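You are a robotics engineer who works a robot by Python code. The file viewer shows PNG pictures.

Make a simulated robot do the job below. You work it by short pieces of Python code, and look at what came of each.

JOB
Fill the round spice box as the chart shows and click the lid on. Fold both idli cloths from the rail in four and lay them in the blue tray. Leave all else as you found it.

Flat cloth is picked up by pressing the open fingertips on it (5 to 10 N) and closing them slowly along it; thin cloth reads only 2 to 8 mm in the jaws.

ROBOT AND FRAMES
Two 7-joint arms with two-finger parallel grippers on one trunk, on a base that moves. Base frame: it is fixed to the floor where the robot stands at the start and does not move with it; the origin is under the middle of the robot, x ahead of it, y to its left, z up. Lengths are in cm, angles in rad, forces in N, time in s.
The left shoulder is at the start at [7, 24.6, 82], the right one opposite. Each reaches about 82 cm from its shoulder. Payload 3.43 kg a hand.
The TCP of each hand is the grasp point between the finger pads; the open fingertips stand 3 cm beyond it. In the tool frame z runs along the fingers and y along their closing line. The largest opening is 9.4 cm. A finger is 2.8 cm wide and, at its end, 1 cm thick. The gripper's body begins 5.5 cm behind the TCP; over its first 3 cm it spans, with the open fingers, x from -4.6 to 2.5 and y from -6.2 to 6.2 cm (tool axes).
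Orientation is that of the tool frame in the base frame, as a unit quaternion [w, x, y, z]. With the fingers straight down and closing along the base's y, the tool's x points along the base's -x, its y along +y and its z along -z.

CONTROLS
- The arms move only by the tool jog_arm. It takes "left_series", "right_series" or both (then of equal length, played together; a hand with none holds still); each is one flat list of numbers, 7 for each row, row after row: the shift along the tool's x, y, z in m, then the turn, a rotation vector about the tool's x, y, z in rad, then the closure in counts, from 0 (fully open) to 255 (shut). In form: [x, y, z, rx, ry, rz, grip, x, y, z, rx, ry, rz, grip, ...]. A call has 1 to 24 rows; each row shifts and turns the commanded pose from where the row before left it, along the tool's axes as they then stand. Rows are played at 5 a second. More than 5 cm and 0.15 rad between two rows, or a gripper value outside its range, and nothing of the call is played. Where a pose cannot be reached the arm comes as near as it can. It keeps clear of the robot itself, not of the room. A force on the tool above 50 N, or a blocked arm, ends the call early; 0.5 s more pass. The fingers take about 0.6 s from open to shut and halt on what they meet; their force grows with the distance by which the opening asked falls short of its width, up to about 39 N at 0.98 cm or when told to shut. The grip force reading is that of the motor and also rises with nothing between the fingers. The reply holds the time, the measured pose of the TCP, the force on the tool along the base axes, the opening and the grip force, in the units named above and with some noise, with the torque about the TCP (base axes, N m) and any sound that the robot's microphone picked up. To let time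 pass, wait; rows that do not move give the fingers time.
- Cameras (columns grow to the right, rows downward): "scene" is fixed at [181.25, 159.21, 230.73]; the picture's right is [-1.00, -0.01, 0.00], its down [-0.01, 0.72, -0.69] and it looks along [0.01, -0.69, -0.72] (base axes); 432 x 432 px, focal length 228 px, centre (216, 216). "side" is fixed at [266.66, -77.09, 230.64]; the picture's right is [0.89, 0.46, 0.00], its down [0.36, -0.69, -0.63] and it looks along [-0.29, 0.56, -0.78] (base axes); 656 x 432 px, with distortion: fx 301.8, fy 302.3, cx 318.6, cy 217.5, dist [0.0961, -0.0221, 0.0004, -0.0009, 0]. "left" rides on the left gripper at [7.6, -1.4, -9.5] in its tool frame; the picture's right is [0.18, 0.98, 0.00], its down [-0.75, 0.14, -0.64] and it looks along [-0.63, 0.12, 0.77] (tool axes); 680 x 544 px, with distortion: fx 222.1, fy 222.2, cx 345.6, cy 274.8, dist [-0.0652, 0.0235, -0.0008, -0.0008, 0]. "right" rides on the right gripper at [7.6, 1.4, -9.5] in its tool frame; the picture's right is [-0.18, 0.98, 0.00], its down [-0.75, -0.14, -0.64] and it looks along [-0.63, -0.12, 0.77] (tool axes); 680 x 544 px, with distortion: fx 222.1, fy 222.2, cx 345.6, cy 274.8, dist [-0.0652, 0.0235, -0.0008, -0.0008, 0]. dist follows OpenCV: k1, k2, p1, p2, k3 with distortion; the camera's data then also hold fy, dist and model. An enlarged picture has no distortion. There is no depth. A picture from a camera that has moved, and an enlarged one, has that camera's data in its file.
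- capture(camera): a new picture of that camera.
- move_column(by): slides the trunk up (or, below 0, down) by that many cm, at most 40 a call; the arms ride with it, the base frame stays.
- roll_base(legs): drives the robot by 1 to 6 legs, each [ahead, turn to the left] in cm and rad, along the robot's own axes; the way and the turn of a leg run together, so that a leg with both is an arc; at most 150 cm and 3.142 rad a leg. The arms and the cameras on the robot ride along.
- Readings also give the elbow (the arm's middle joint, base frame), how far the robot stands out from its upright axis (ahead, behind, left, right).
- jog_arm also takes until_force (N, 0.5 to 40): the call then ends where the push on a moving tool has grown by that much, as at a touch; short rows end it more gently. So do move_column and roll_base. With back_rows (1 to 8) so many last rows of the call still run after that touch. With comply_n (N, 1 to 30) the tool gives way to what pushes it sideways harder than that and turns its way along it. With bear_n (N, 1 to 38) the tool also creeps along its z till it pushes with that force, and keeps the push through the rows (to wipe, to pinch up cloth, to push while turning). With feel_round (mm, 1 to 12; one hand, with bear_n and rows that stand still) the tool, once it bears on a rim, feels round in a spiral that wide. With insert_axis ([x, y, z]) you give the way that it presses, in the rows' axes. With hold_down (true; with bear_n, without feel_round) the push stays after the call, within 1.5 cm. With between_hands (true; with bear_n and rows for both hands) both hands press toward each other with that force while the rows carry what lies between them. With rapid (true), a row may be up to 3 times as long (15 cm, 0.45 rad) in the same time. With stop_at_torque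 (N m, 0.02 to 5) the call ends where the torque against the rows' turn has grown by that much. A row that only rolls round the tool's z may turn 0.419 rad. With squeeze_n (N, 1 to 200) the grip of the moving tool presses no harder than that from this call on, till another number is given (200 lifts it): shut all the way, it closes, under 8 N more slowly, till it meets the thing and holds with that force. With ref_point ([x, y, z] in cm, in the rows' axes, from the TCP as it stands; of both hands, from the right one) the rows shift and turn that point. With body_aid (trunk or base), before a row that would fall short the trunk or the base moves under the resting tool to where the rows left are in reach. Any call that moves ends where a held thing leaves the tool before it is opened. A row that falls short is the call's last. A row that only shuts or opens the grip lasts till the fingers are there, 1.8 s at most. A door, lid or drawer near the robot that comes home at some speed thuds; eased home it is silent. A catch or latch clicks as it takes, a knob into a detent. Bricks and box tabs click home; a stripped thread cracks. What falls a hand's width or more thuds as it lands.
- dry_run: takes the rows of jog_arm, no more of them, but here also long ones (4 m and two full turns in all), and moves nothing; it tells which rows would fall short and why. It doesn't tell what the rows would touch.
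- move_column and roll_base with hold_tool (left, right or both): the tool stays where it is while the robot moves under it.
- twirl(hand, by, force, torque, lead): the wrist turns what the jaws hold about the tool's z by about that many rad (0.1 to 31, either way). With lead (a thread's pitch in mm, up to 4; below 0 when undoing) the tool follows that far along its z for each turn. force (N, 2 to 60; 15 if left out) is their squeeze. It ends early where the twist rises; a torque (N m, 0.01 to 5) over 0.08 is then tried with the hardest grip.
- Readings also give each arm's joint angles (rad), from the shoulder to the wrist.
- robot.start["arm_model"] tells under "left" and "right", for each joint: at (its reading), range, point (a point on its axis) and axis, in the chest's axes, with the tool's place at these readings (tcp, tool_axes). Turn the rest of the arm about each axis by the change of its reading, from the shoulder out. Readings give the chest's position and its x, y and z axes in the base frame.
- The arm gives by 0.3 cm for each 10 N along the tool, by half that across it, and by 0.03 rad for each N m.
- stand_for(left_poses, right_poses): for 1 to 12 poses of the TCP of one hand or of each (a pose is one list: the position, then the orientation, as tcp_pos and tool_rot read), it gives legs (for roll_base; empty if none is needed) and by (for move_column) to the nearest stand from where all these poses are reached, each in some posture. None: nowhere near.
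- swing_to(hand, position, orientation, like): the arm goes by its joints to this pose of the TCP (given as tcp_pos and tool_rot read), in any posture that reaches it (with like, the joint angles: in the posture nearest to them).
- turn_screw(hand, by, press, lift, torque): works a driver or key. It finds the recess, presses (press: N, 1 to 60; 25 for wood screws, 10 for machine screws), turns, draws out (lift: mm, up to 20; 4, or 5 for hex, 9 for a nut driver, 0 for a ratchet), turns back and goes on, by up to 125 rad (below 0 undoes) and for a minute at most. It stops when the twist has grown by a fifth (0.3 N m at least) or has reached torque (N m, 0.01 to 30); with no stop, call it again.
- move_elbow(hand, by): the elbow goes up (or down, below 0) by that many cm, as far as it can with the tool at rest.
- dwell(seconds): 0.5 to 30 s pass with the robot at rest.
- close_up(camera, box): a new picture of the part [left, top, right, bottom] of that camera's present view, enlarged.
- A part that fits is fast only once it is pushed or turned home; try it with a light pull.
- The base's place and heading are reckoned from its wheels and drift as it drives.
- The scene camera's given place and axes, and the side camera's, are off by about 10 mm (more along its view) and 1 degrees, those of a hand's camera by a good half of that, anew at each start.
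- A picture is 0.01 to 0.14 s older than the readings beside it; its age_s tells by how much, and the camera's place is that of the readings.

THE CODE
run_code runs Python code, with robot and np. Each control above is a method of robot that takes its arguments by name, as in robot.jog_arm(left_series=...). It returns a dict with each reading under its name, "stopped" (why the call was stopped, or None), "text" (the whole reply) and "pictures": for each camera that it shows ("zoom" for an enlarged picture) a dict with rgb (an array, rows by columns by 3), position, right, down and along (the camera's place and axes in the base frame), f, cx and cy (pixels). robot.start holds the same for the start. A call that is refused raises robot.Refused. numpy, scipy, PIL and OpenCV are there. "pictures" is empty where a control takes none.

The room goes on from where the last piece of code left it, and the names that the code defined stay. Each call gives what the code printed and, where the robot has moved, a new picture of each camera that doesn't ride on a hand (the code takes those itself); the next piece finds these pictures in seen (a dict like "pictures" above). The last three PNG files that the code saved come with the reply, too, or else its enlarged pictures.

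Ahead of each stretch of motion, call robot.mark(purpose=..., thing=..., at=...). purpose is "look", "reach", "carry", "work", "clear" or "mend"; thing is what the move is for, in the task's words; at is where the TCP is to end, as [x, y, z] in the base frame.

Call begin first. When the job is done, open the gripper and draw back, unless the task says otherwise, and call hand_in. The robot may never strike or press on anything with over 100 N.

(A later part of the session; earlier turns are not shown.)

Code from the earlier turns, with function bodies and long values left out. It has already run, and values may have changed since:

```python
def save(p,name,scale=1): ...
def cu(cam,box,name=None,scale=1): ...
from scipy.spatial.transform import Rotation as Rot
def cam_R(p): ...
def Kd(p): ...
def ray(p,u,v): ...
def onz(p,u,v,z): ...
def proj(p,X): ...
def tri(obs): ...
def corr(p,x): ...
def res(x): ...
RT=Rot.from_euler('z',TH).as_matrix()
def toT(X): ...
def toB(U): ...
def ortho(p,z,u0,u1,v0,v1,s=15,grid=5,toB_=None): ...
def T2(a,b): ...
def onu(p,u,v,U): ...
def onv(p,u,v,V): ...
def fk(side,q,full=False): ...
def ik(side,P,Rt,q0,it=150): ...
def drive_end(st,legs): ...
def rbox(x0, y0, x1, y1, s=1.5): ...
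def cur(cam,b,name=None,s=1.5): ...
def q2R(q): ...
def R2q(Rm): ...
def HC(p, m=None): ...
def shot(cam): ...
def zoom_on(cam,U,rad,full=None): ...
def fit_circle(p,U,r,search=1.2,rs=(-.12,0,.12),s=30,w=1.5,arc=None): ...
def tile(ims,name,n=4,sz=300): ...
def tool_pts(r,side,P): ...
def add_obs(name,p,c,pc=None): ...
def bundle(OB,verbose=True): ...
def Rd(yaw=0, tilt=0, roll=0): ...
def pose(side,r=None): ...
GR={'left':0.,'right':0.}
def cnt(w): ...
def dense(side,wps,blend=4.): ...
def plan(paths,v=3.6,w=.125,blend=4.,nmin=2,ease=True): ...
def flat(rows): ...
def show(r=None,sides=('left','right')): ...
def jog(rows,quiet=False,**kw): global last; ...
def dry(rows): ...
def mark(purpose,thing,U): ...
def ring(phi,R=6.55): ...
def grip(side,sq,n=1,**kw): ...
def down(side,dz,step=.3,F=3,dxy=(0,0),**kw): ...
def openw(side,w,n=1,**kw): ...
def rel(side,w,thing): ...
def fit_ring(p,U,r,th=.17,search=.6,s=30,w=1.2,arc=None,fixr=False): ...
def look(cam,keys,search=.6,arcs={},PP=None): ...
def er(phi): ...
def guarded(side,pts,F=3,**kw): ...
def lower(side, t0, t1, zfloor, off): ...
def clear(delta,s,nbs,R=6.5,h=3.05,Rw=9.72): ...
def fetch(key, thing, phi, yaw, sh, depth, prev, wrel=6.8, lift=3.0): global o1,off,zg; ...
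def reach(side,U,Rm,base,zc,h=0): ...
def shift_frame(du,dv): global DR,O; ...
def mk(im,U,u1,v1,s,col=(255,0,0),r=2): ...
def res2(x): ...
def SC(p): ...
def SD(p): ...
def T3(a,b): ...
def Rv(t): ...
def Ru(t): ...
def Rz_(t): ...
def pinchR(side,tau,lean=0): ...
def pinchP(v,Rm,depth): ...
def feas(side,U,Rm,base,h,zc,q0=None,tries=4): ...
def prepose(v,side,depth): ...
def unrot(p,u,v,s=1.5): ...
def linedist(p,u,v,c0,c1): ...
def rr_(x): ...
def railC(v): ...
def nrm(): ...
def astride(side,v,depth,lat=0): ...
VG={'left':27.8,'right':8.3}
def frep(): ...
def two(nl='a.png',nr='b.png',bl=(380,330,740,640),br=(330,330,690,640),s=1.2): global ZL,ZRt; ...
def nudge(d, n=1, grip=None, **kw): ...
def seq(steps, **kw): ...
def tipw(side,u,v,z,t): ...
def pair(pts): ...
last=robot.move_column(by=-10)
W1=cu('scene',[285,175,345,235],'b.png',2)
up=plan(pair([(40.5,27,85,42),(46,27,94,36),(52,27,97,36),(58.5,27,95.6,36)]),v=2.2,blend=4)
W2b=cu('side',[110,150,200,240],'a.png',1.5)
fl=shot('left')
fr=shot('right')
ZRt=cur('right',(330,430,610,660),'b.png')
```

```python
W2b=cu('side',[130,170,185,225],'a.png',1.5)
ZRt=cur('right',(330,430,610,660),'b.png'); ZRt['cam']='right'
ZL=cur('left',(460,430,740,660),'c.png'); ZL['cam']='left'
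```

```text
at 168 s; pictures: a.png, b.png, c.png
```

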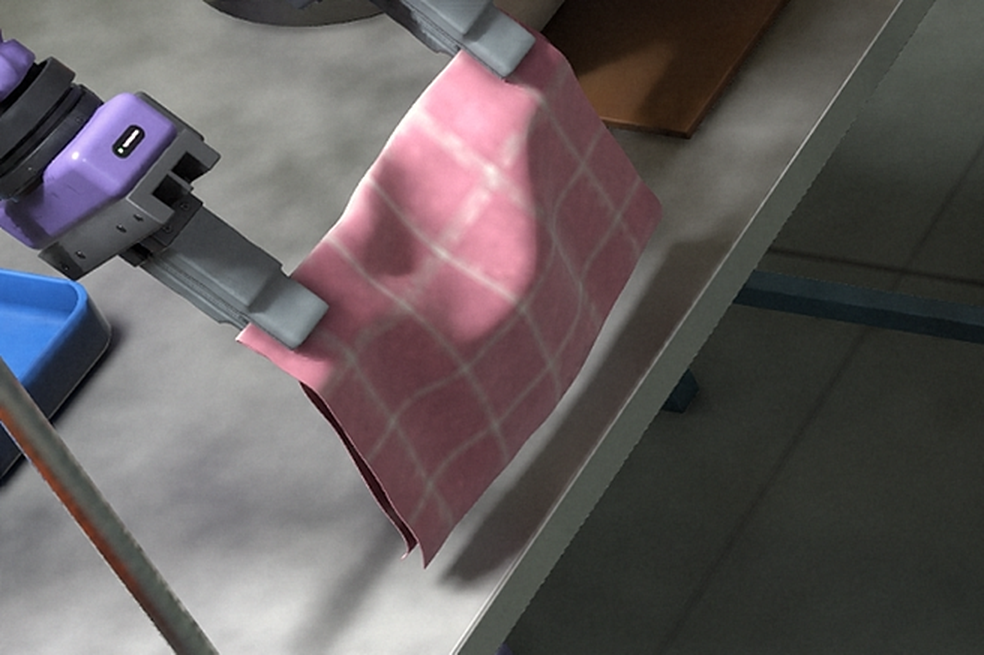

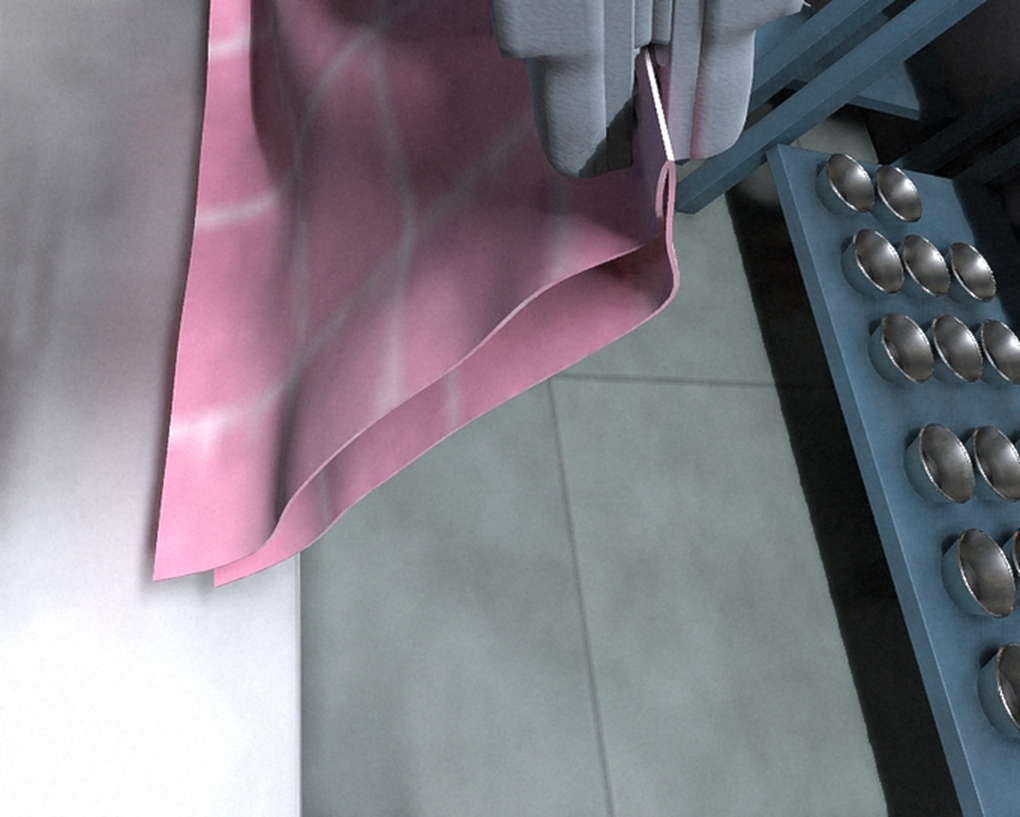

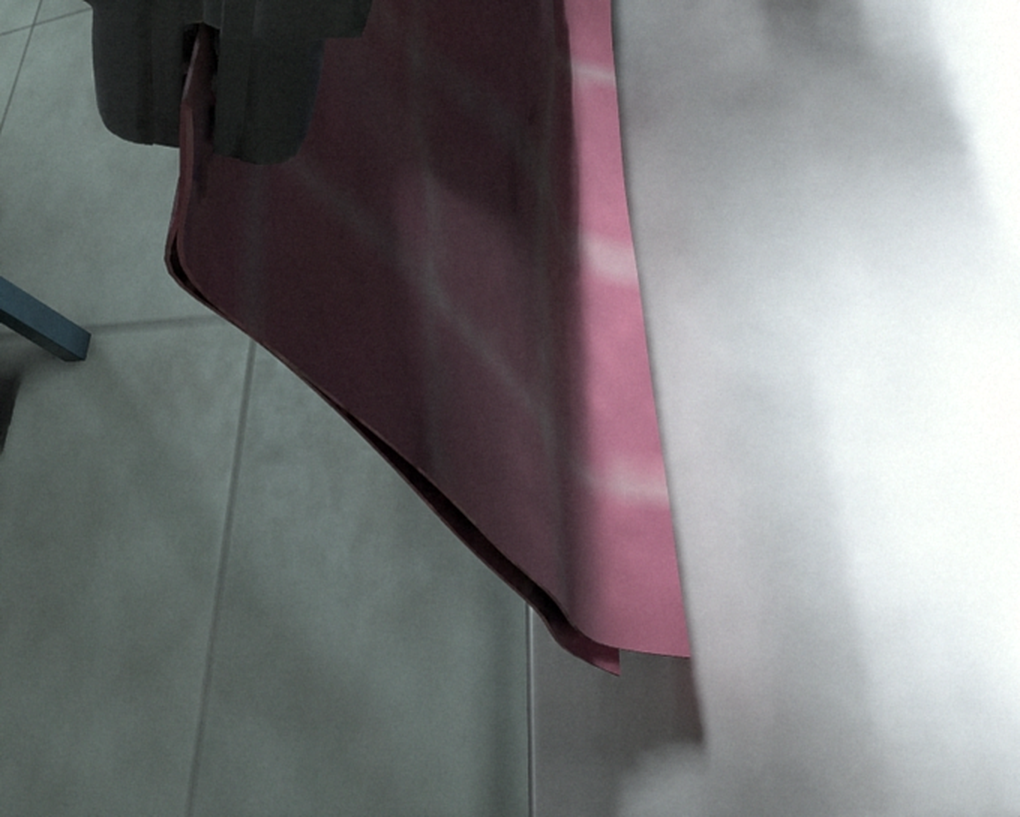

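```python
hr=HC(ZRt); hl=HC(ZL)
print('near R',T3((hr,*unrot(ZRt,153,581)),(SD(W2b),403/1.5,559/1.5)))
print('far R',T3((hr,*unrot(ZRt,216,587)),(SD(W2b),425/1.5,569/1.5)))
print('far L',T3((hl,*unrot(ZL,619,675)),(SD(W2b),661/1.5,212/1.5)))
print('R edge near layer',[onv(hr,*unrot(ZRt,*q),15.2).round(1) for q in[(153,581),(255,552),(290,500),(400,408),(540,290),(650,243)]])
print('R edge far layer',[onv(hr,*unrot(ZRt,*q),15.0).round(1) for q in[(216,587),(310,545),(450,435),(660,310),(672,165)]])
print('L edge near layer',[onv(hl,*unrot(ZL,*q),40.3).round(1) for q in[(690,657),(600,642),(540,585),(340,400),(185,270)]])
W1=cu('scene',[275,180,325,230],'a.png',2.2)
```

```text
near R (array([58.1 , 15.03, 80.25]), [0.09, 0.09])
far R (array([59.38, 14.86, 80.02]), [0.04, 0.04])
far L (array([59.32, 40.76, 80.85]), [0.03, 0.03])
R edge near layer [array([58.4, 15.2, 79.1]), array([59.8, 15.2, 80.9]), array([59. , 15.2, 84.2]), array([58.8, 15.2, 88.7]), array([58.6, 15.2, 93. ]), array([59.3, 15.2, 94.6])]
R edge far layer [array([59.7, 15. , 79.2]), array([60.4, 15. , 82. ]), array([60. , 15. , 88.1]), array([60.5, 15. , 93.2]), array([57.9, 15. , 96.7])]
L edge near layer [array([58.3, 40.3, 80.3]), array([59.6, 40.3, 80.9]), array([59.1, 40.3, 84.8]), array([58.2, 40.3, 93. ]), array([57.9, 40.3, 96.5])]
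at 168 s; pictures: a.png
```

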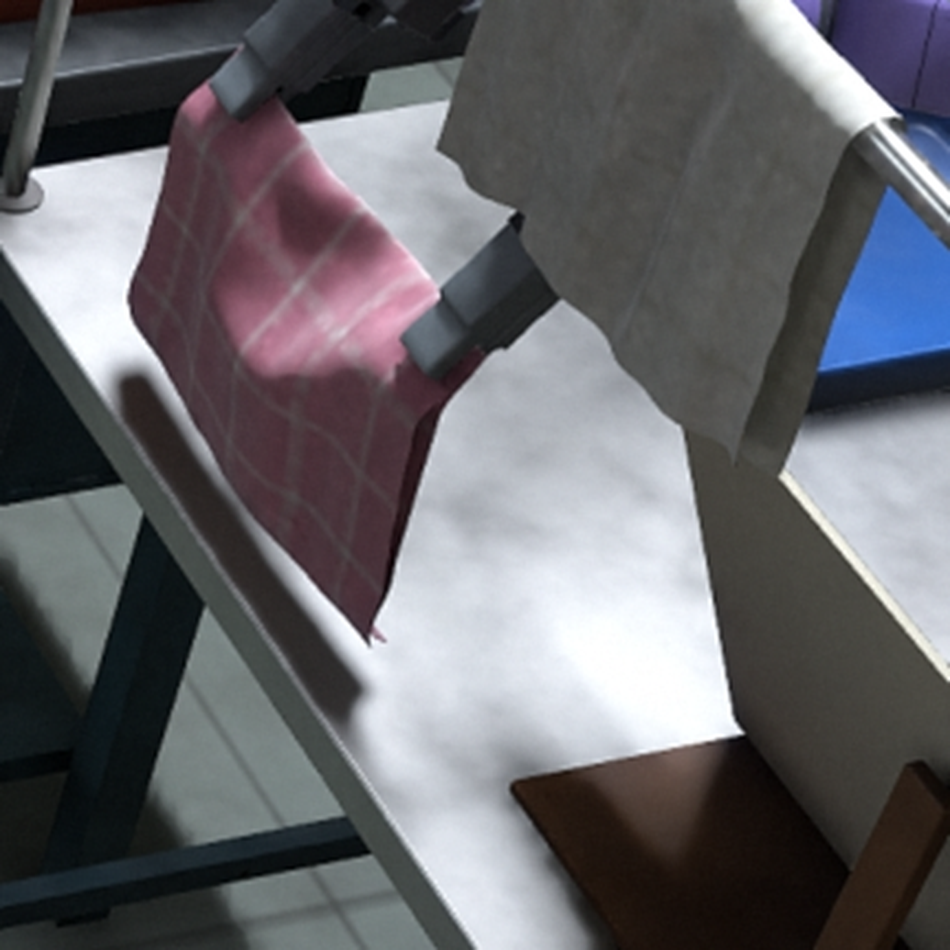

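```python
wp1=[(63.2,27,95,48),(63.2,27,91.8,50)]
wp2=[(57,27,89.5,48),(52,27,86.3,46),(44,27,81.8,45),(38.3,27,79.2,45)]
dry(plan(pair(wp1+wp2),v=3.5,blend=2))
print([round(reach(s,*pair(wp1)[s][0],(-10,38.57),115.4,-20.6),1) for s in VG],[round(reach(s,*pair(wp1)[s][1],(-10,38.57),115.4,-20.6),1) for s in VG])
```

```text
12 rows: every row is in reach
[np.float64(47.5), np.float64(59.4)] [np.float64(47.7), np.float64(59.3)]
at 168 s; pictures: scene, side
```

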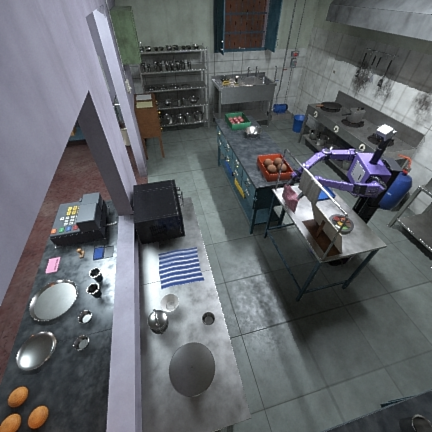

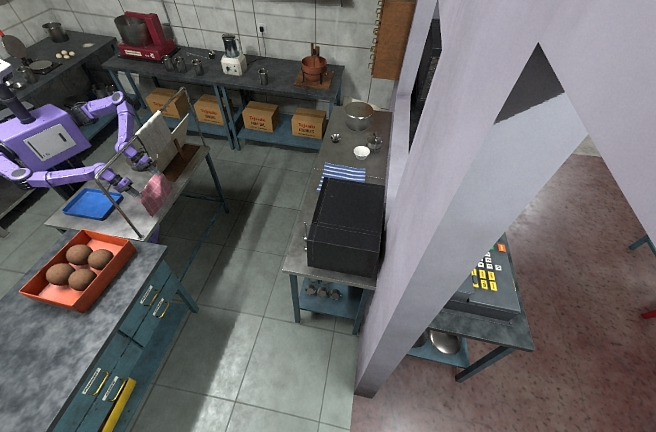

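```python
wp1=[(63.2,26.3,95.3,48),(63.2,26.3,91.8,50)]
wp2=[(57,26.3,89.5,48),(52,26.5,86.3,46),(44,26.5,81.8,45),(38.3,26.5,79.2,45)]
jog(plan(pair(wp1),v=1.4,blend=1.5),quiet=True); assert not last['stopped']
W1=cu('scene',[275,180,325,230],'b.png',2)
jog(plan(pair(wp2),v=1.6,blend=3))
W2b=cu('side',[120,180,175,225],'a.png',1.5)
ZRt=cur('right',(490,400,700,570)); ZL=cur('left',(320,420,530,590)); save(np.hstack([np.rot90(ZL['rgb'],2),np.rot90(ZRt['rgb'],2)]),'c.png')
```

```text
left T [36.25 36.44 81.31] z [0.711, 0.003, -0.703] y [0.703, -0.007, 0.711] F [ 1.2 -0.2 -2.4] open 0.22 gf 19.1 elb [ 34.  59. 116.] q [1.679, 0.442, 0.784, 2.138, -2.049, -1.728, 1.363]
right T [36.14 16.51 81.31] z [0.706, -0.004, -0.708] y [-0.708, -0.003, -0.706] F [-0.3 -1.9  0.1] open 0.22 gf 18.9 elb [  4.  -9. 106.] q [1.225, 0.641, 1.321, 1.929, -2.52, -1.15, 0.157]
t 174.0 stopped: None ["left joints allow a turn about the tool's z of: [4.363, -2.618]", "right joints allow a turn about the tool's z of: [3.84, -4.014]"] chest [-10.    38.57 115.36]
at 174 s; pictures: scene, side, b.png, a.png, c.png
```

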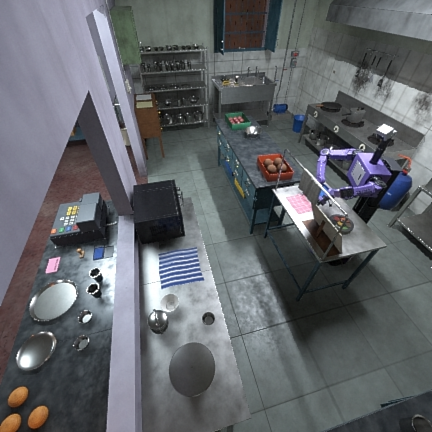

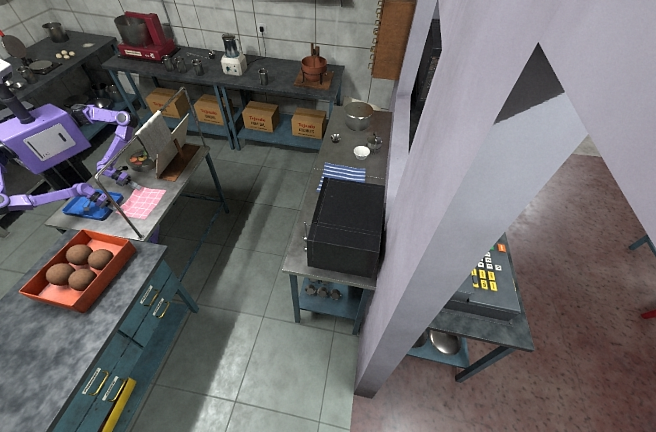

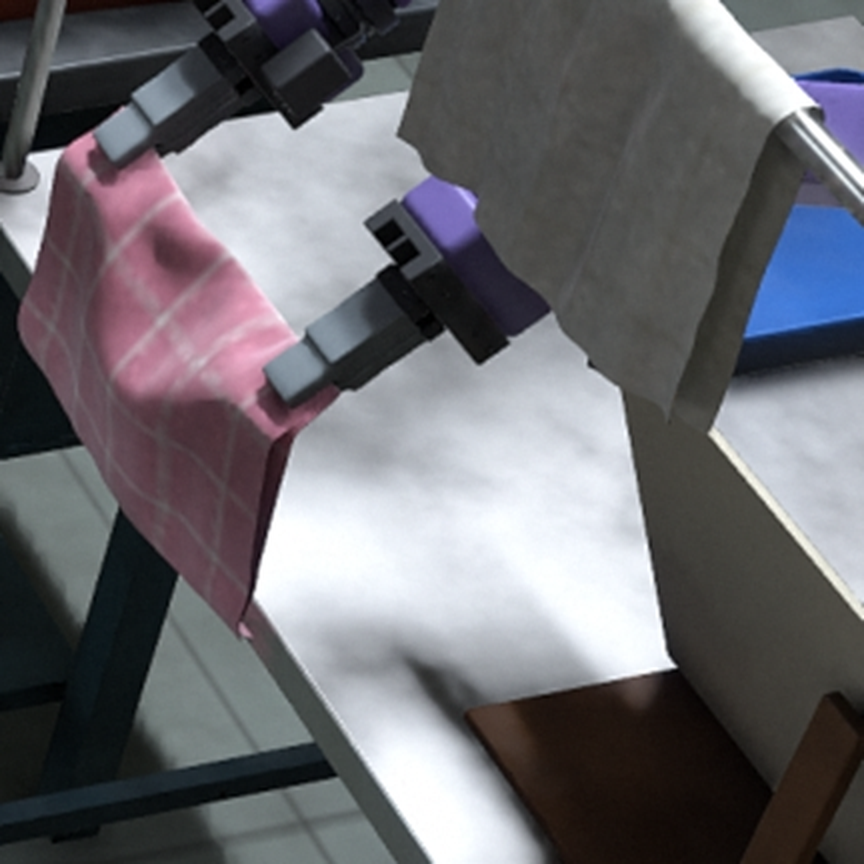

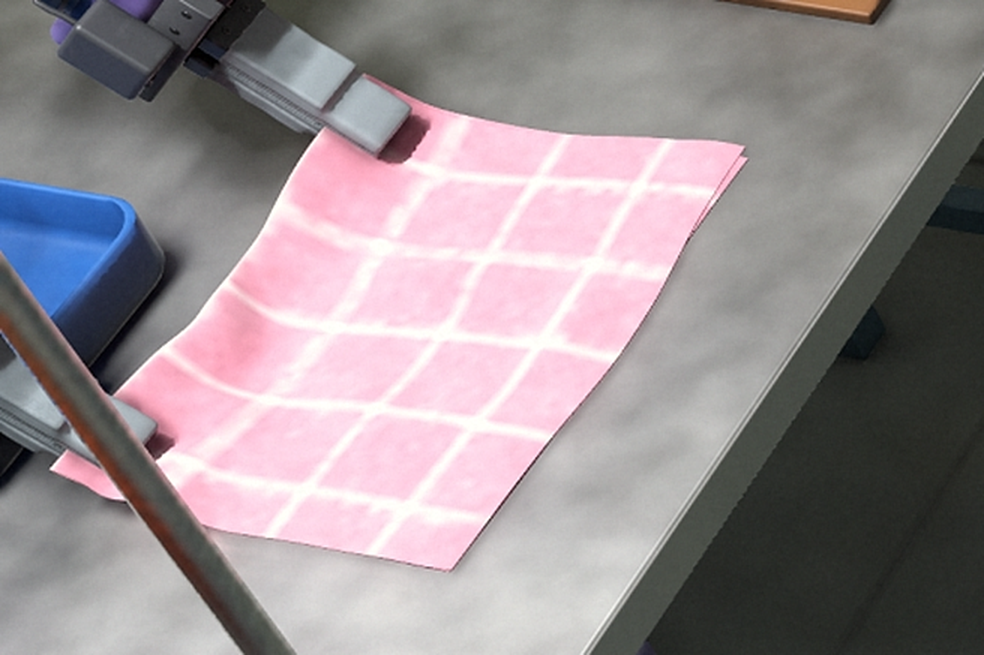

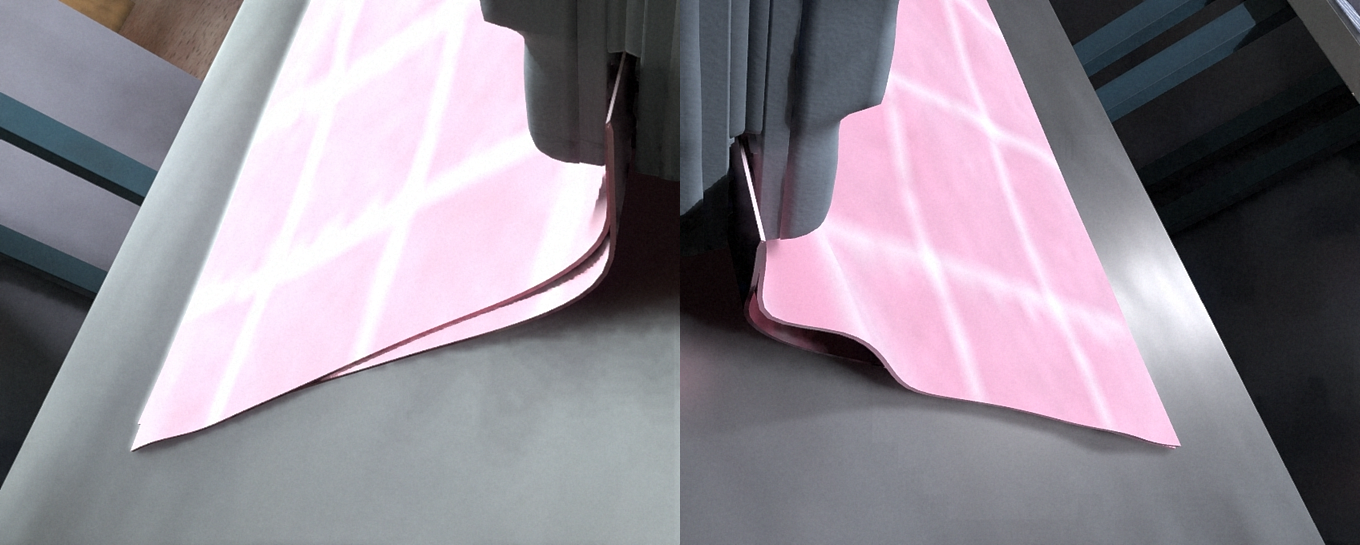

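```python
mark('clear','pink idli cloth',pose('left')[0]+[-3,0,5])
jog({s:[[0,0,0,0,0,0,cnt(1.3)]] for s in VG},quiet=True)
zt=pose('left')[1][:,2]
nudge({s:-zt*4.5+[0,0,.4] for s in VG},4); show()
W2b=cu('side',[115,175,175,230],'a.png',1.5); W1=cu('scene',[280,180,330,230])
save(np.hstack([ortho(SD(W2b),78.1,32,60,10,44,20,5),ortho(SC(W1),78.1,32,60,10,44,20,5)]),'c.png')
ZT=77.75
def flatw(side,u,v,z,lean,yaw):
    # z: height of the fingertips' lowest corner; (u,v): middle of the pads' end
    Rm=Rv(lean)@Rd(yaw); return np.array([u,v,z+1.36*abs(np.sin(np.radians(lean)))])-3*Rm[:,2],Rm
for ll,lr in((0,15),(-5,15),(0,20),(-8,12)):
    rows=plan({'left':[(*flatw('left',44,36,90,15,-135),3),(*flatw('left',51.8,27.3,84,ll,-180),5),(*flatw('left',51.8,27.3,78,ll,-180),5)],
               'right':[(*flatw('right',35,18,88,28,45),3),(*flatw('right',38.1,27.3,84,lr,0),5),(*flatw('right',38.1,27.3,78,lr,0),5)]},w=.14); print(ll,lr,end=' '); dry(rows)
```

```text
left T [33.03 36.52 84.91] z [0.709, -0.005, -0.705] y [0.705, -0.003, 0.709] F [ 1.4 -0.8 -2.2] open 1.33 gf 0.1 elb [ 34.  60. 118.] q [1.752, 0.449, 0.833, 2.286, -1.913, -1.859, 1.452]
right T [32.92 16.51 84.92] z [0.706, -0.004, -0.708] y [-0.708, -0.003, -0.706] F [-0.  -1.6 -0.2] open 1.33 gf 0.0 elb [  3. -11. 108.] q [1.283, 0.737, 1.33, 2.121, -2.442, -1.265, 0.192]
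t 175.9 stopped: None ["left joints allow a turn about the tool's z of: [4.712, -2.618]", "right joints allow a turn about the tool's z of: [3.84, -4.363]"] chest [ -9.99  38.56 115.02]
0 15 16 rows: every row is in reach
-5 15 16 rows: every row is in reach
0 20 16 rows: every row is in reach
-8 12 17 rows: every row is in reach
at 176 s; pictures: scene, side, a.png, c.png
```

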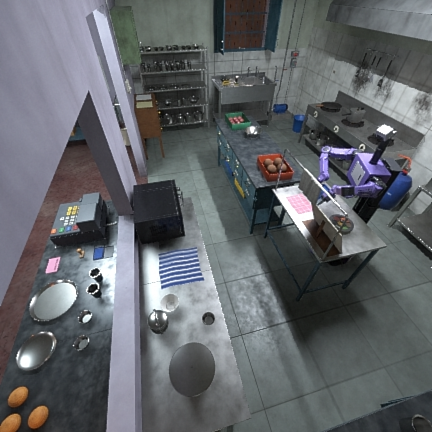

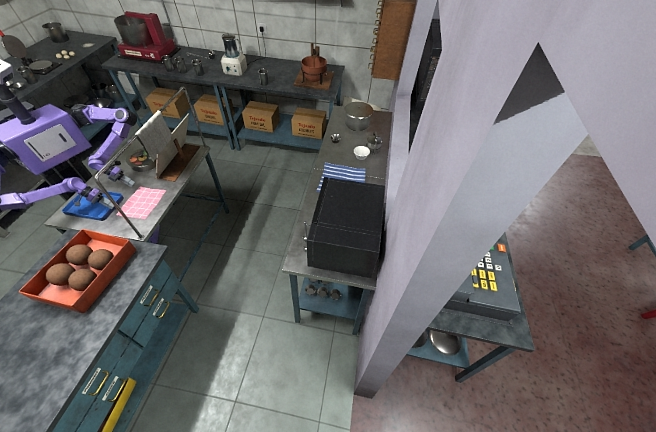

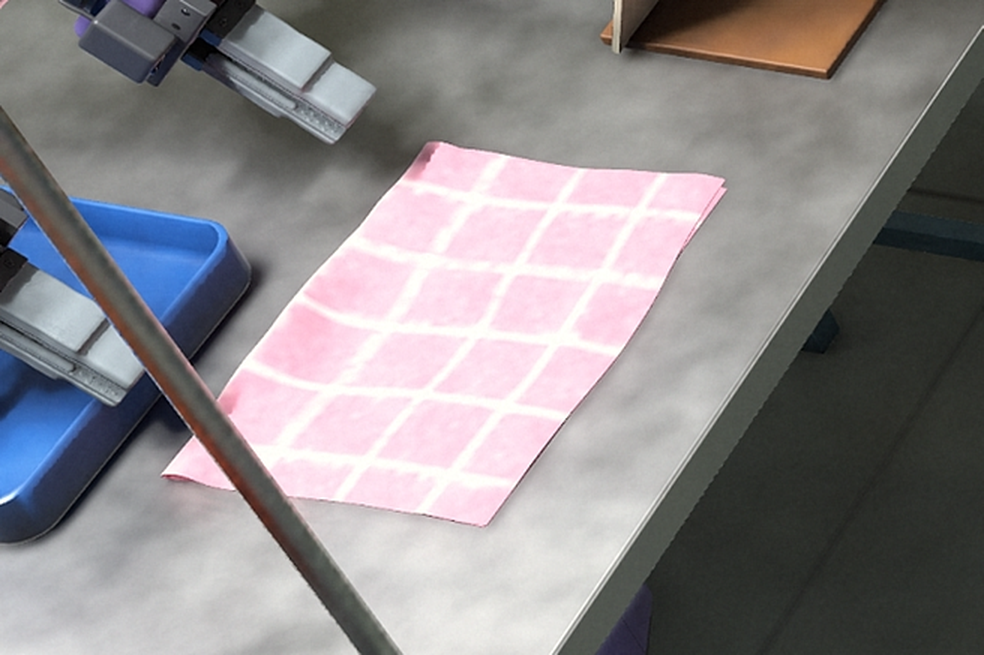

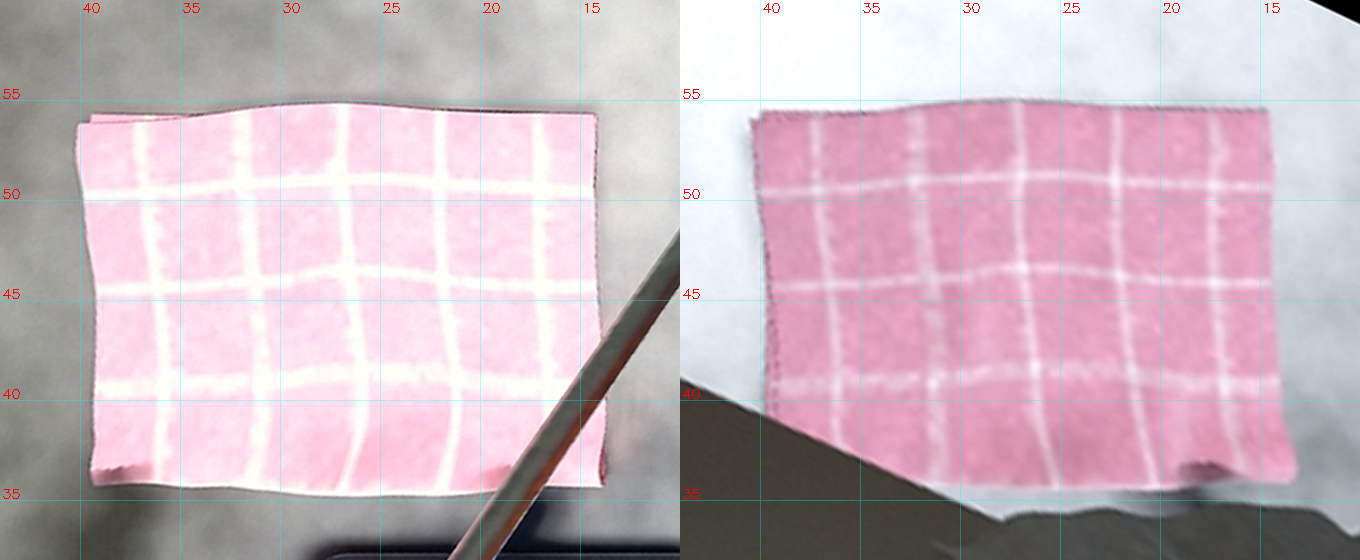

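```python
for ll,lr in((0,-10),(0,0),(0,6),(0,10)):
    rows=plan({'left':[(*flatw('left',44,36,90,15,-135),3),(*flatw('left',52,27.2,84,ll,-180),5),(*flatw('left',52,27.2,78,ll,-180),5)],
               'right':[(*flatw('right',35,18,88,28,45),3),(*flatw('right',38.1,26.6,84,lr,0),5),(*flatw('right',38.1,26.6,78,lr,0),5)]},w=.14); print(ll,lr,end=' '); dry(rows)
def longdry(paths):
    rows={}
    for s,wps in paths.items():
        p,Rm=pose(s); rw=[]
        for q,R2 in wps:
            rw.append([*(Rm.T@(np.array(q)-p)/100),*Rot.from_matrix(Rm.T@R2).as_rotvec(),GR[s]]); p,Rm=np.array(q),R2
        rows[s]=rw
    dry(rows)
for ll,lr in((0,8),(-8,0),(-4,4)):
  for v0,v1 in((25.5,12.5),(11.5,24.5)):
    L_=[flatw('left',44,36,90,15,-135),flatw('left',52,27.2,78,0,-180),flatw('left',50,27.2,94,0,-180),flatw('left',26.6,v0,94,ll,-180),flatw('left',26.6,v0,88,ll,-180),flatw('left',26.6,v1,79,ll,-180)]
    R_=[flatw('right',35,18,88,28,45),flatw('right',38.1,26.6,78,8,0),flatw('right',36.1,26.6,94,8,0),flatw('right',12.7,v0,94,lr,0),flatw('right',12.7,v0,88,lr,0),flatw('right',12.7,v1,79,lr,0)]
    print(ll,lr,v0,v1,end=' '); longdry({'left':L_,'right':R_})
```

```text
0 -10 18 rows: every row is in reach
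0 0 17 rows: every row is in reach
0 6 17 rows: every row is in reach
0 10 16 rows: every row is in reach
0 8 25.5 12.5 6 rows: right hand would fall short: row 4, 6 (row 4: joint 4 at its end (1 is at the shoulder); short by 0.4 cm and 0.0 rad; another posture of the arm reaches the last pose; with body_aid the robot looks for a place from which the rows are in reach)
0 8 11.5 24.5 6 rows: right hand would fall short: row 4, 5, 6 (row 4: joint 4 at its end (1 is at the shoulder); short by 4.3 cm and 0.0 rad; another posture of the arm reaches the last pose; with body_aid the robot looks for a place from which the rows are in reach)
-8 0 25.5 12.5 6 rows: every row is in reach
-8 0 11.5 24.5 6 rows: right hand would fall short: row 4, 5 (row 4: joint 4 at its end (1 is at the shoulder); short by 0.7 cm and 0.0 rad; another posture of the arm reaches the last pose; with body_aid the robot looks for a place from which the rows are in reach)
-4 4 25.5 12.5 6 rows: every row is in reach
-4 4 11.5 24.5 6 rows: right hand would fall short: row 4, 5, 6 (row 4: joint 4 at its end (1 is at the shoulder); short by 2.7 cm and 0.0 rad; another posture of the arm reaches the last pose; with body_aid the robot looks for a place from which the rows are in reach)
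at 176 s; pictures: scene, side
```

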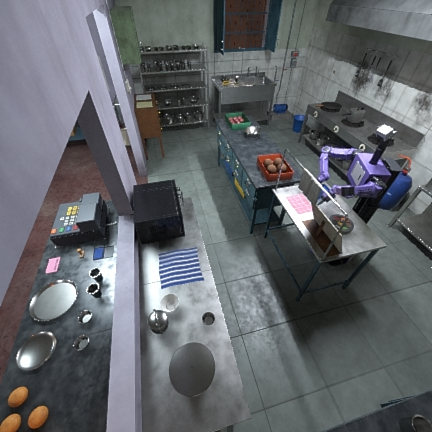

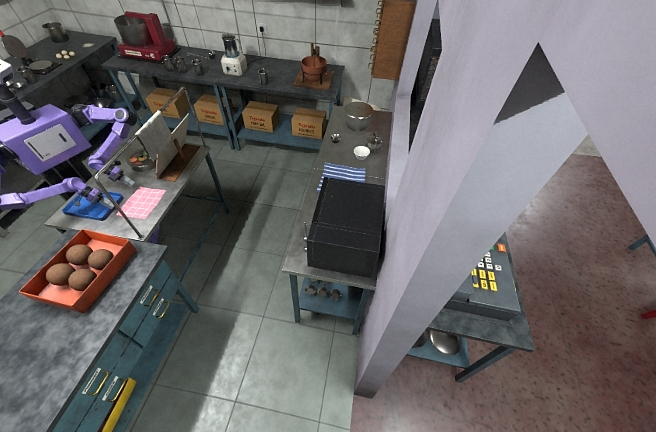

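```python
def chestT():
    return toT(last['chest position']), RT.T@np.array(last['chest axes']).T
def links(side,q):
    c,Rc=chestT(); Pp,Rt,pts,_=fk(side,q,True); f=lambda x:c+Rc@x
    Rt=Rc@Rt; tcp=f(Pp)
    return [(f(pts[1]),f(pts[3]),5.5),(f(pts[3]),f(pts[5]),4.8),(f(pts[5]),f(pts[5]),6.2),(f(pts[5]),tcp-10*Rt[:,2],4.3),
            (tcp-7.5*Rt[:,2]-4*Rt[:,1],tcp-7.5*Rt[:,2]+4*Rt[:,1],2.8),(tcp-7*Rt[:,2]-2.5*Rt[:,0],tcp-7*Rt[:,2]-2.5*Rt[:,0],2.8),(tcp-10.5*Rt[:,2]+8.3*Rt[:,0],tcp-15*Rt[:,2]+4*Rt[:,0],2.4)]
def segd(a,b):
    t=np.linspace(0,1,12)[:,None]; A_=a[0]+t*(a[1]-a[0]); B_=b[0]+t*(b[1]-b[0])
    return np.linalg.norm(A_[:,None]-B_[None],axis=2).min()-a[2]-b[2]
def simrows(rows):
    c,Rc=chestT(); st={s:[*pose(s),np.array(last[s+'_joint angles'])] for s in('left','right')}; out=[]
    for i in range(len(next(iter(rows.values())))):
        for s in rows:
            r=rows[s][i]; p,Rm,q=st[s]; p=p+Rm@np.array(r[:3])*100; Rm=Rm@Rot.from_rotvec(r[3:6]).as_matrix()
            q,e1,e2=ik(s,Rc.T@(p-c),Rc.T@Rm,q,30); st[s]=[p,Rm,q]
        La,Lb=links('left',st['left'][2]),links('right',st['right'][2])
        out.append(min((round(segd(a,b),1),i1,i2) for i1,a in enumerate(La) for i2,b in enumerate(Lb)))
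    return out
LL,LR=0,10
rowsD=plan({'left':[(*flatw('left',45,36,87,15,-135),3),(*flatw('left',52,27.2,84,LL,-180),5),(*flatw('left',52,27.2,80.3,LL,-180),5)],
           'right':[(*flatw('right',35,18,87,28,45),3),(*flatw('right',38.1,26.6,84,LR,0),5),(*flatw('right',38.1,26.6,80.3,LR,0),5)]},w=.125)
print([(float(a),b,c) for a,b,c in simrows(rowsD)])
```

```text
[(7.6, 2, 2), (7.7, 2, 2), (7.9, 2, 2), (8.3, 2, 2), (8.7, 2, 2), (9.2, 2, 2), (9.5, 2, 2), (9.7, 2, 2), (9.0, 2, 2), (7.9, 2, 2), (6.8, 2, 2), (5.9, 2, 2), (5.2, 5, 5), (5.0, 5, 5), (4.6, 1, 2), (4.2, 1, 2), (4.1, 1, 2)]
at 176 s; pictures: none, as the robot has not moved
```

```python
mark('reach','pink idli cloth',flatw('left',52,27.2,78,LL,-180)[0])
jog(rowsD)
def clr():
    La,Lb=links('left',np.array(last['left_joint angles'])),links('right',np.array(last['right_joint angles']))
    print('arm clearance',min((round(float(segd(a,b)),1),i1,i2) for i1,a in enumerate(La) for i2,b in enumerate(Lb)))
clr()
fl=shot('left'); fr=shot('right')
save(np.hstack([ortho(HC(fl),78.05,32,60,10,44,20,5),ortho(HC(fr),78.05,32,60,10,44,20,5)]),'c.png')
W2b=cu('side',[90,145,185,235],'a.png',1.5)
```

```text
left T [51.97 27.16 83.19] z [-0.004, 0.003, -1.0] y [0.004, -1.0, -0.003] F [ 0.1  0.1 -0.4] open 5.0 gf 0.0 elb [ 34.  53. 113.] q [1.518, 0.243, 1.204, 0.949, -0.96, -1.466, -1.672]
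right T [37.63 26.6  83.5 ] z [0.173, -0.002, -0.985] y [-0.001, 1.0, -0.003] F [-0.1 -1.   0.6] open 5.03 gf 0.0 elb [ 13.   1. 106.] q [1.244, 0.185, 1.571, 1.484, -1.532, -1.66, 1.473]
t 179.8 stopped: None ["left joints allow a turn about the tool's z of: [1.396, -5.236]", "right joints allow a turn about the tool's z of: [1.571, -4.363]"] chest [-10.01  38.57 115.3 ]
arm clearance (4.1, 1, 2)
at 180 s; pictures: scene, side, c.png, a.png
```

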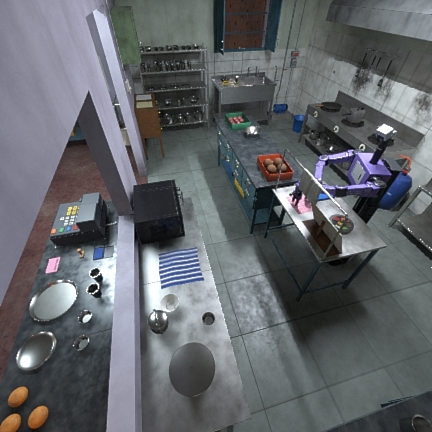

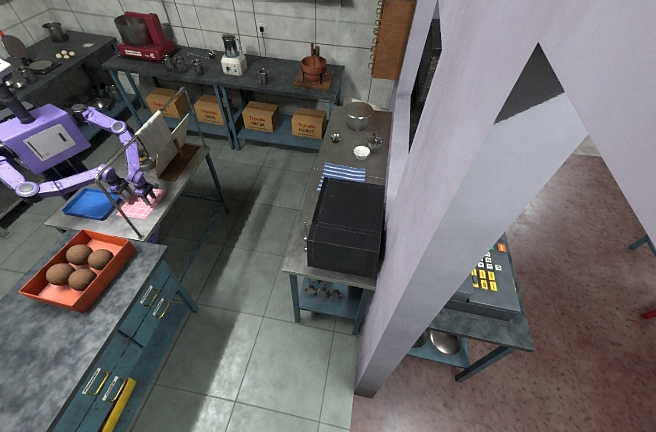

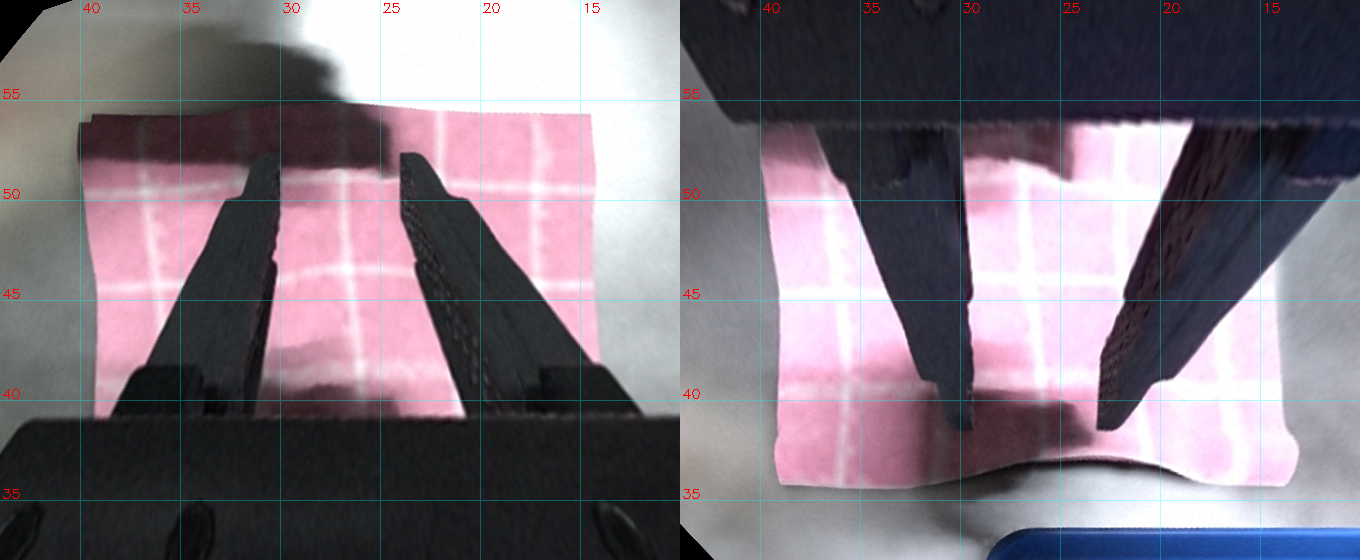

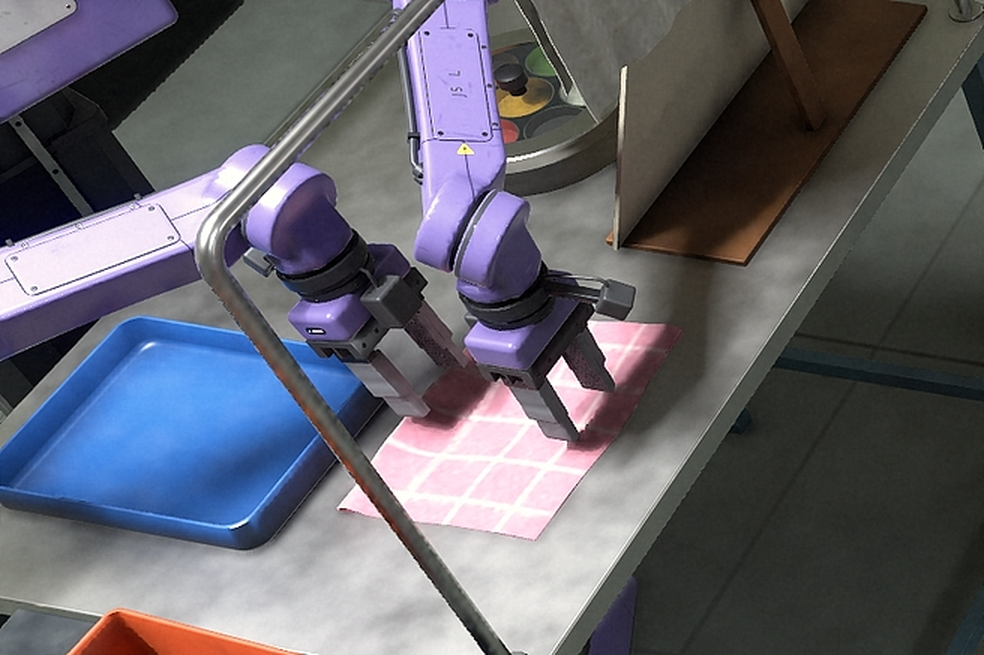

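```python
mark('work','pink idli cloth',flatw('left',52,27.1,78,LL,-180)[0])
jog(plan({'left':[(*flatw('left',52,27.1,78.5,LL,-180),5)],'right':[(*flatw('right',38.5,26.35,78.5,LR,0),5)]},v=.8),quiet=True)
try:
    jog({s:[[0,0,0,0,0,0,GR[s]]]*3 for s in VG},bear_n=7)
except robot.Refused as e: print('refused',e)
def both(name,bl=(330,330,730,650),br=(300,330,700,650)):
    global ZL,ZRt
    ZL=cur('left',bl); ZL['cam']='left'; ZRt=cur('right',br); ZRt['cam']='right'
    save(np.hstack([np.rot90(ZL['rgb'],2),np.rot90(ZRt['rgb'],2)]),name)
both('a.png')
```

```text
left T [52.01 27.12 81.17] z [0.008, 0.001, -1.0] y [-0.006, -1.0, -0.001] F [-0.3  0.7  7.5] open 5.0 gf 0.1 elb [ 33.  52. 112.] q [1.482, 0.218, 1.187, 0.906, -0.986, -1.417, -1.71]
right T [38.02 26.44 81.24] z [0.177, 0.001, -0.984] y [-0.001, 1.0, 0.001] F [ 0.5 -0.4  3.3] open 5.03 gf 0.1 elb [ 13.   2. 105.] q [1.218, 0.169, 1.545, 1.428, -1.576, -1.593, 1.424]
t 181.9 stopped: None ["left joints allow a turn about the tool's z of: [1.222, -5.236]", "right joints allow a turn about the tool's z of: [1.571, -4.363]"] chest [-10.15  38.61 115.32]
at 182 s; pictures: scene, side, a.png
```

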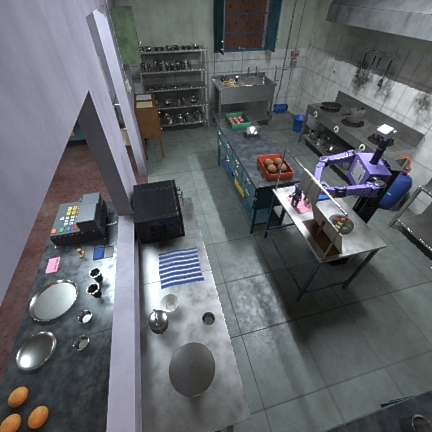

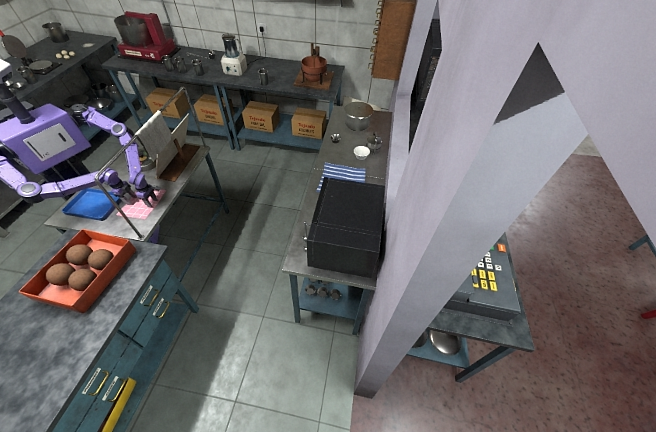

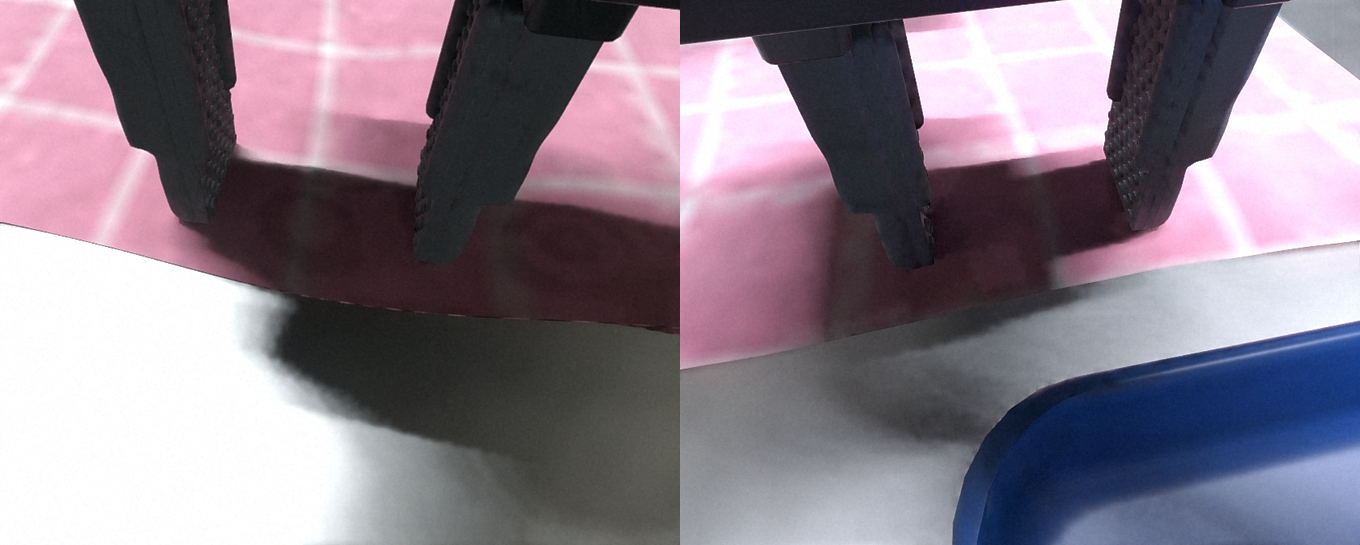

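```python
g0=GR['left']
gs=[g0]*3+list(np.linspace(g0,255,13)[1:])+[255]*2
jog({s:[[0,0,0,0,0,0,float(g)] for g in gs] for s in VG},bear_n=7,squeeze_n=20)
both('a.png'); W2b=cu('side',[115,175,175,230],'b.png',1.5)
```

```text
left T [51.97 27.1  81.17] z [0.007, 0.005, -1.0] y [-0.002, -1.0, -0.005] F [ 0.1 -0.3  7.5] open 0.22 gf 19.9 elb [ 33.  52. 112.] q [1.489, 0.209, 1.171, 0.901, -0.97, -1.417, -1.709]
right T [38.04 26.43 81.25] z [0.179, 0.003, -0.984] y [0.0, 1.0, 0.003] F [ 2.2 -0.3  7.1] open 0.18 gf 23.1 elb [ 13.   2. 106.] q [1.234, 0.171, 1.527, 1.431, -1.569, -1.574, 1.426]
t 193.6 stopped: None ["left joints allow a turn about the tool's z of: [1.222, -5.236]", "right joints allow a turn about the tool's z of: [1.571, -4.363]"] chest [-10.16  38.62 115.3 ]
at 194 s; pictures: scene, side, a.png, b.png
```

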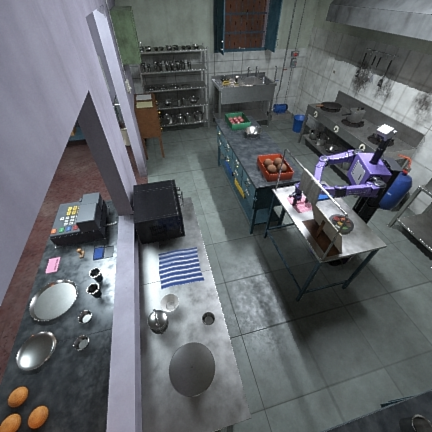

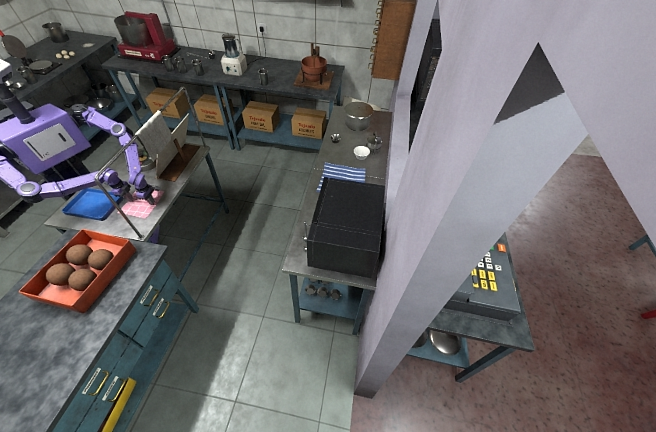

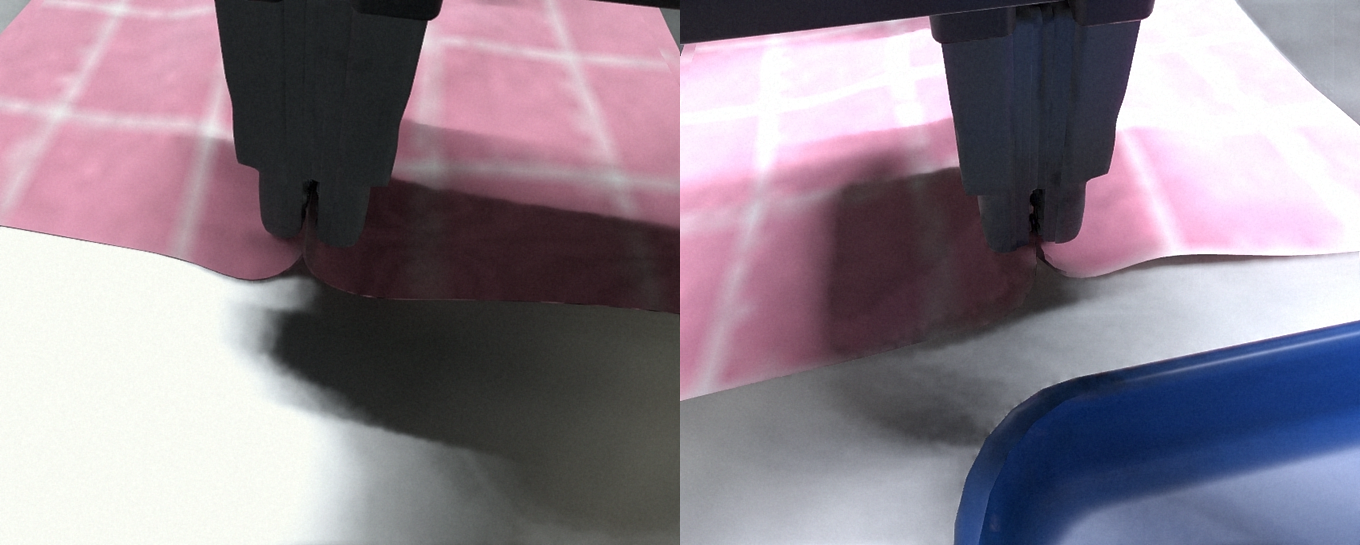

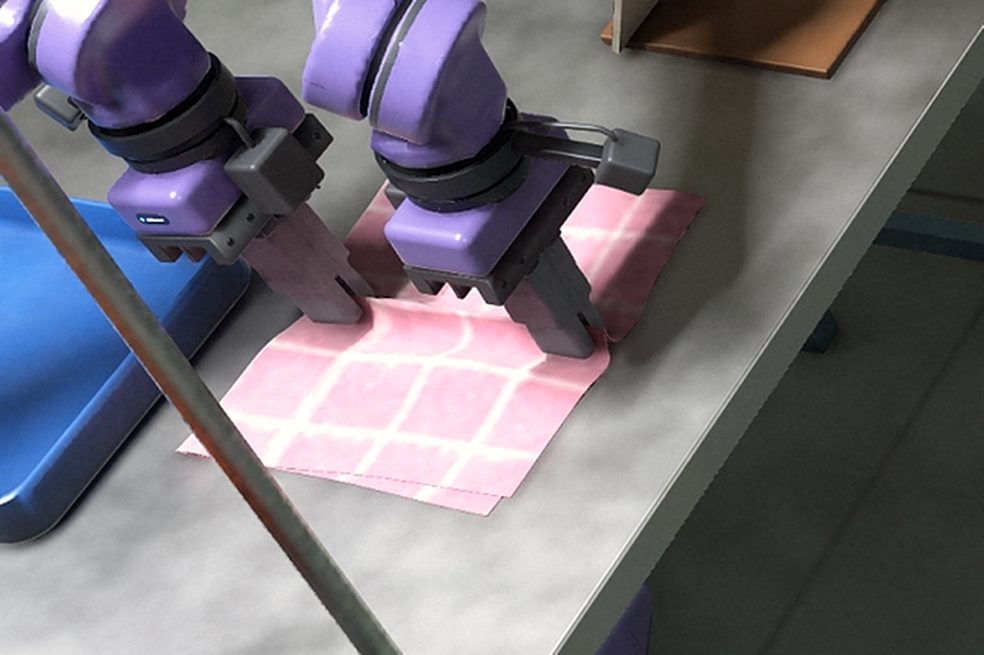

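```python
nudge({s:[0,0,4.2] for s in VG},6); show()
both('a.png',bl=(280,330,780,730),br=(250,330,750,730)); W2b=cu('side',[115,175,175,230],'b.png',1.5); W1=cu('scene',[280,180,330,230],'c.png',2)
```

```text
left T [52.02 27.1  85.05] z [0.003, 0.006, -1.0] y [-0.002, -1.0, -0.006] F [-0.5  0.2 -0.1] open 0.22 gf 19.3 elb [ 34.  53. 114.] q [1.573, 0.246, 1.168, 0.979, -0.915, -1.477, -1.662]
right T [38.09 26.39 85.11] z [0.178, 0.003, -0.984] y [0.0, 1.0, 0.003] F [-0.7 -1.2 -0.3] open 0.18 gf 23.0 elb [ 13.   1. 108.] q [1.302, 0.19, 1.552, 1.489, -1.478, -1.649, 1.471]
t 195.4 stopped: None ["left joints allow a turn about the tool's z of: [1.396, -5.236]", "right joints allow a turn about the tool's z of: [1.571, -4.363]"] chest [-10.    38.59 115.33]
at 195 s; pictures: scene, side, a.png, b.png, c.png
```

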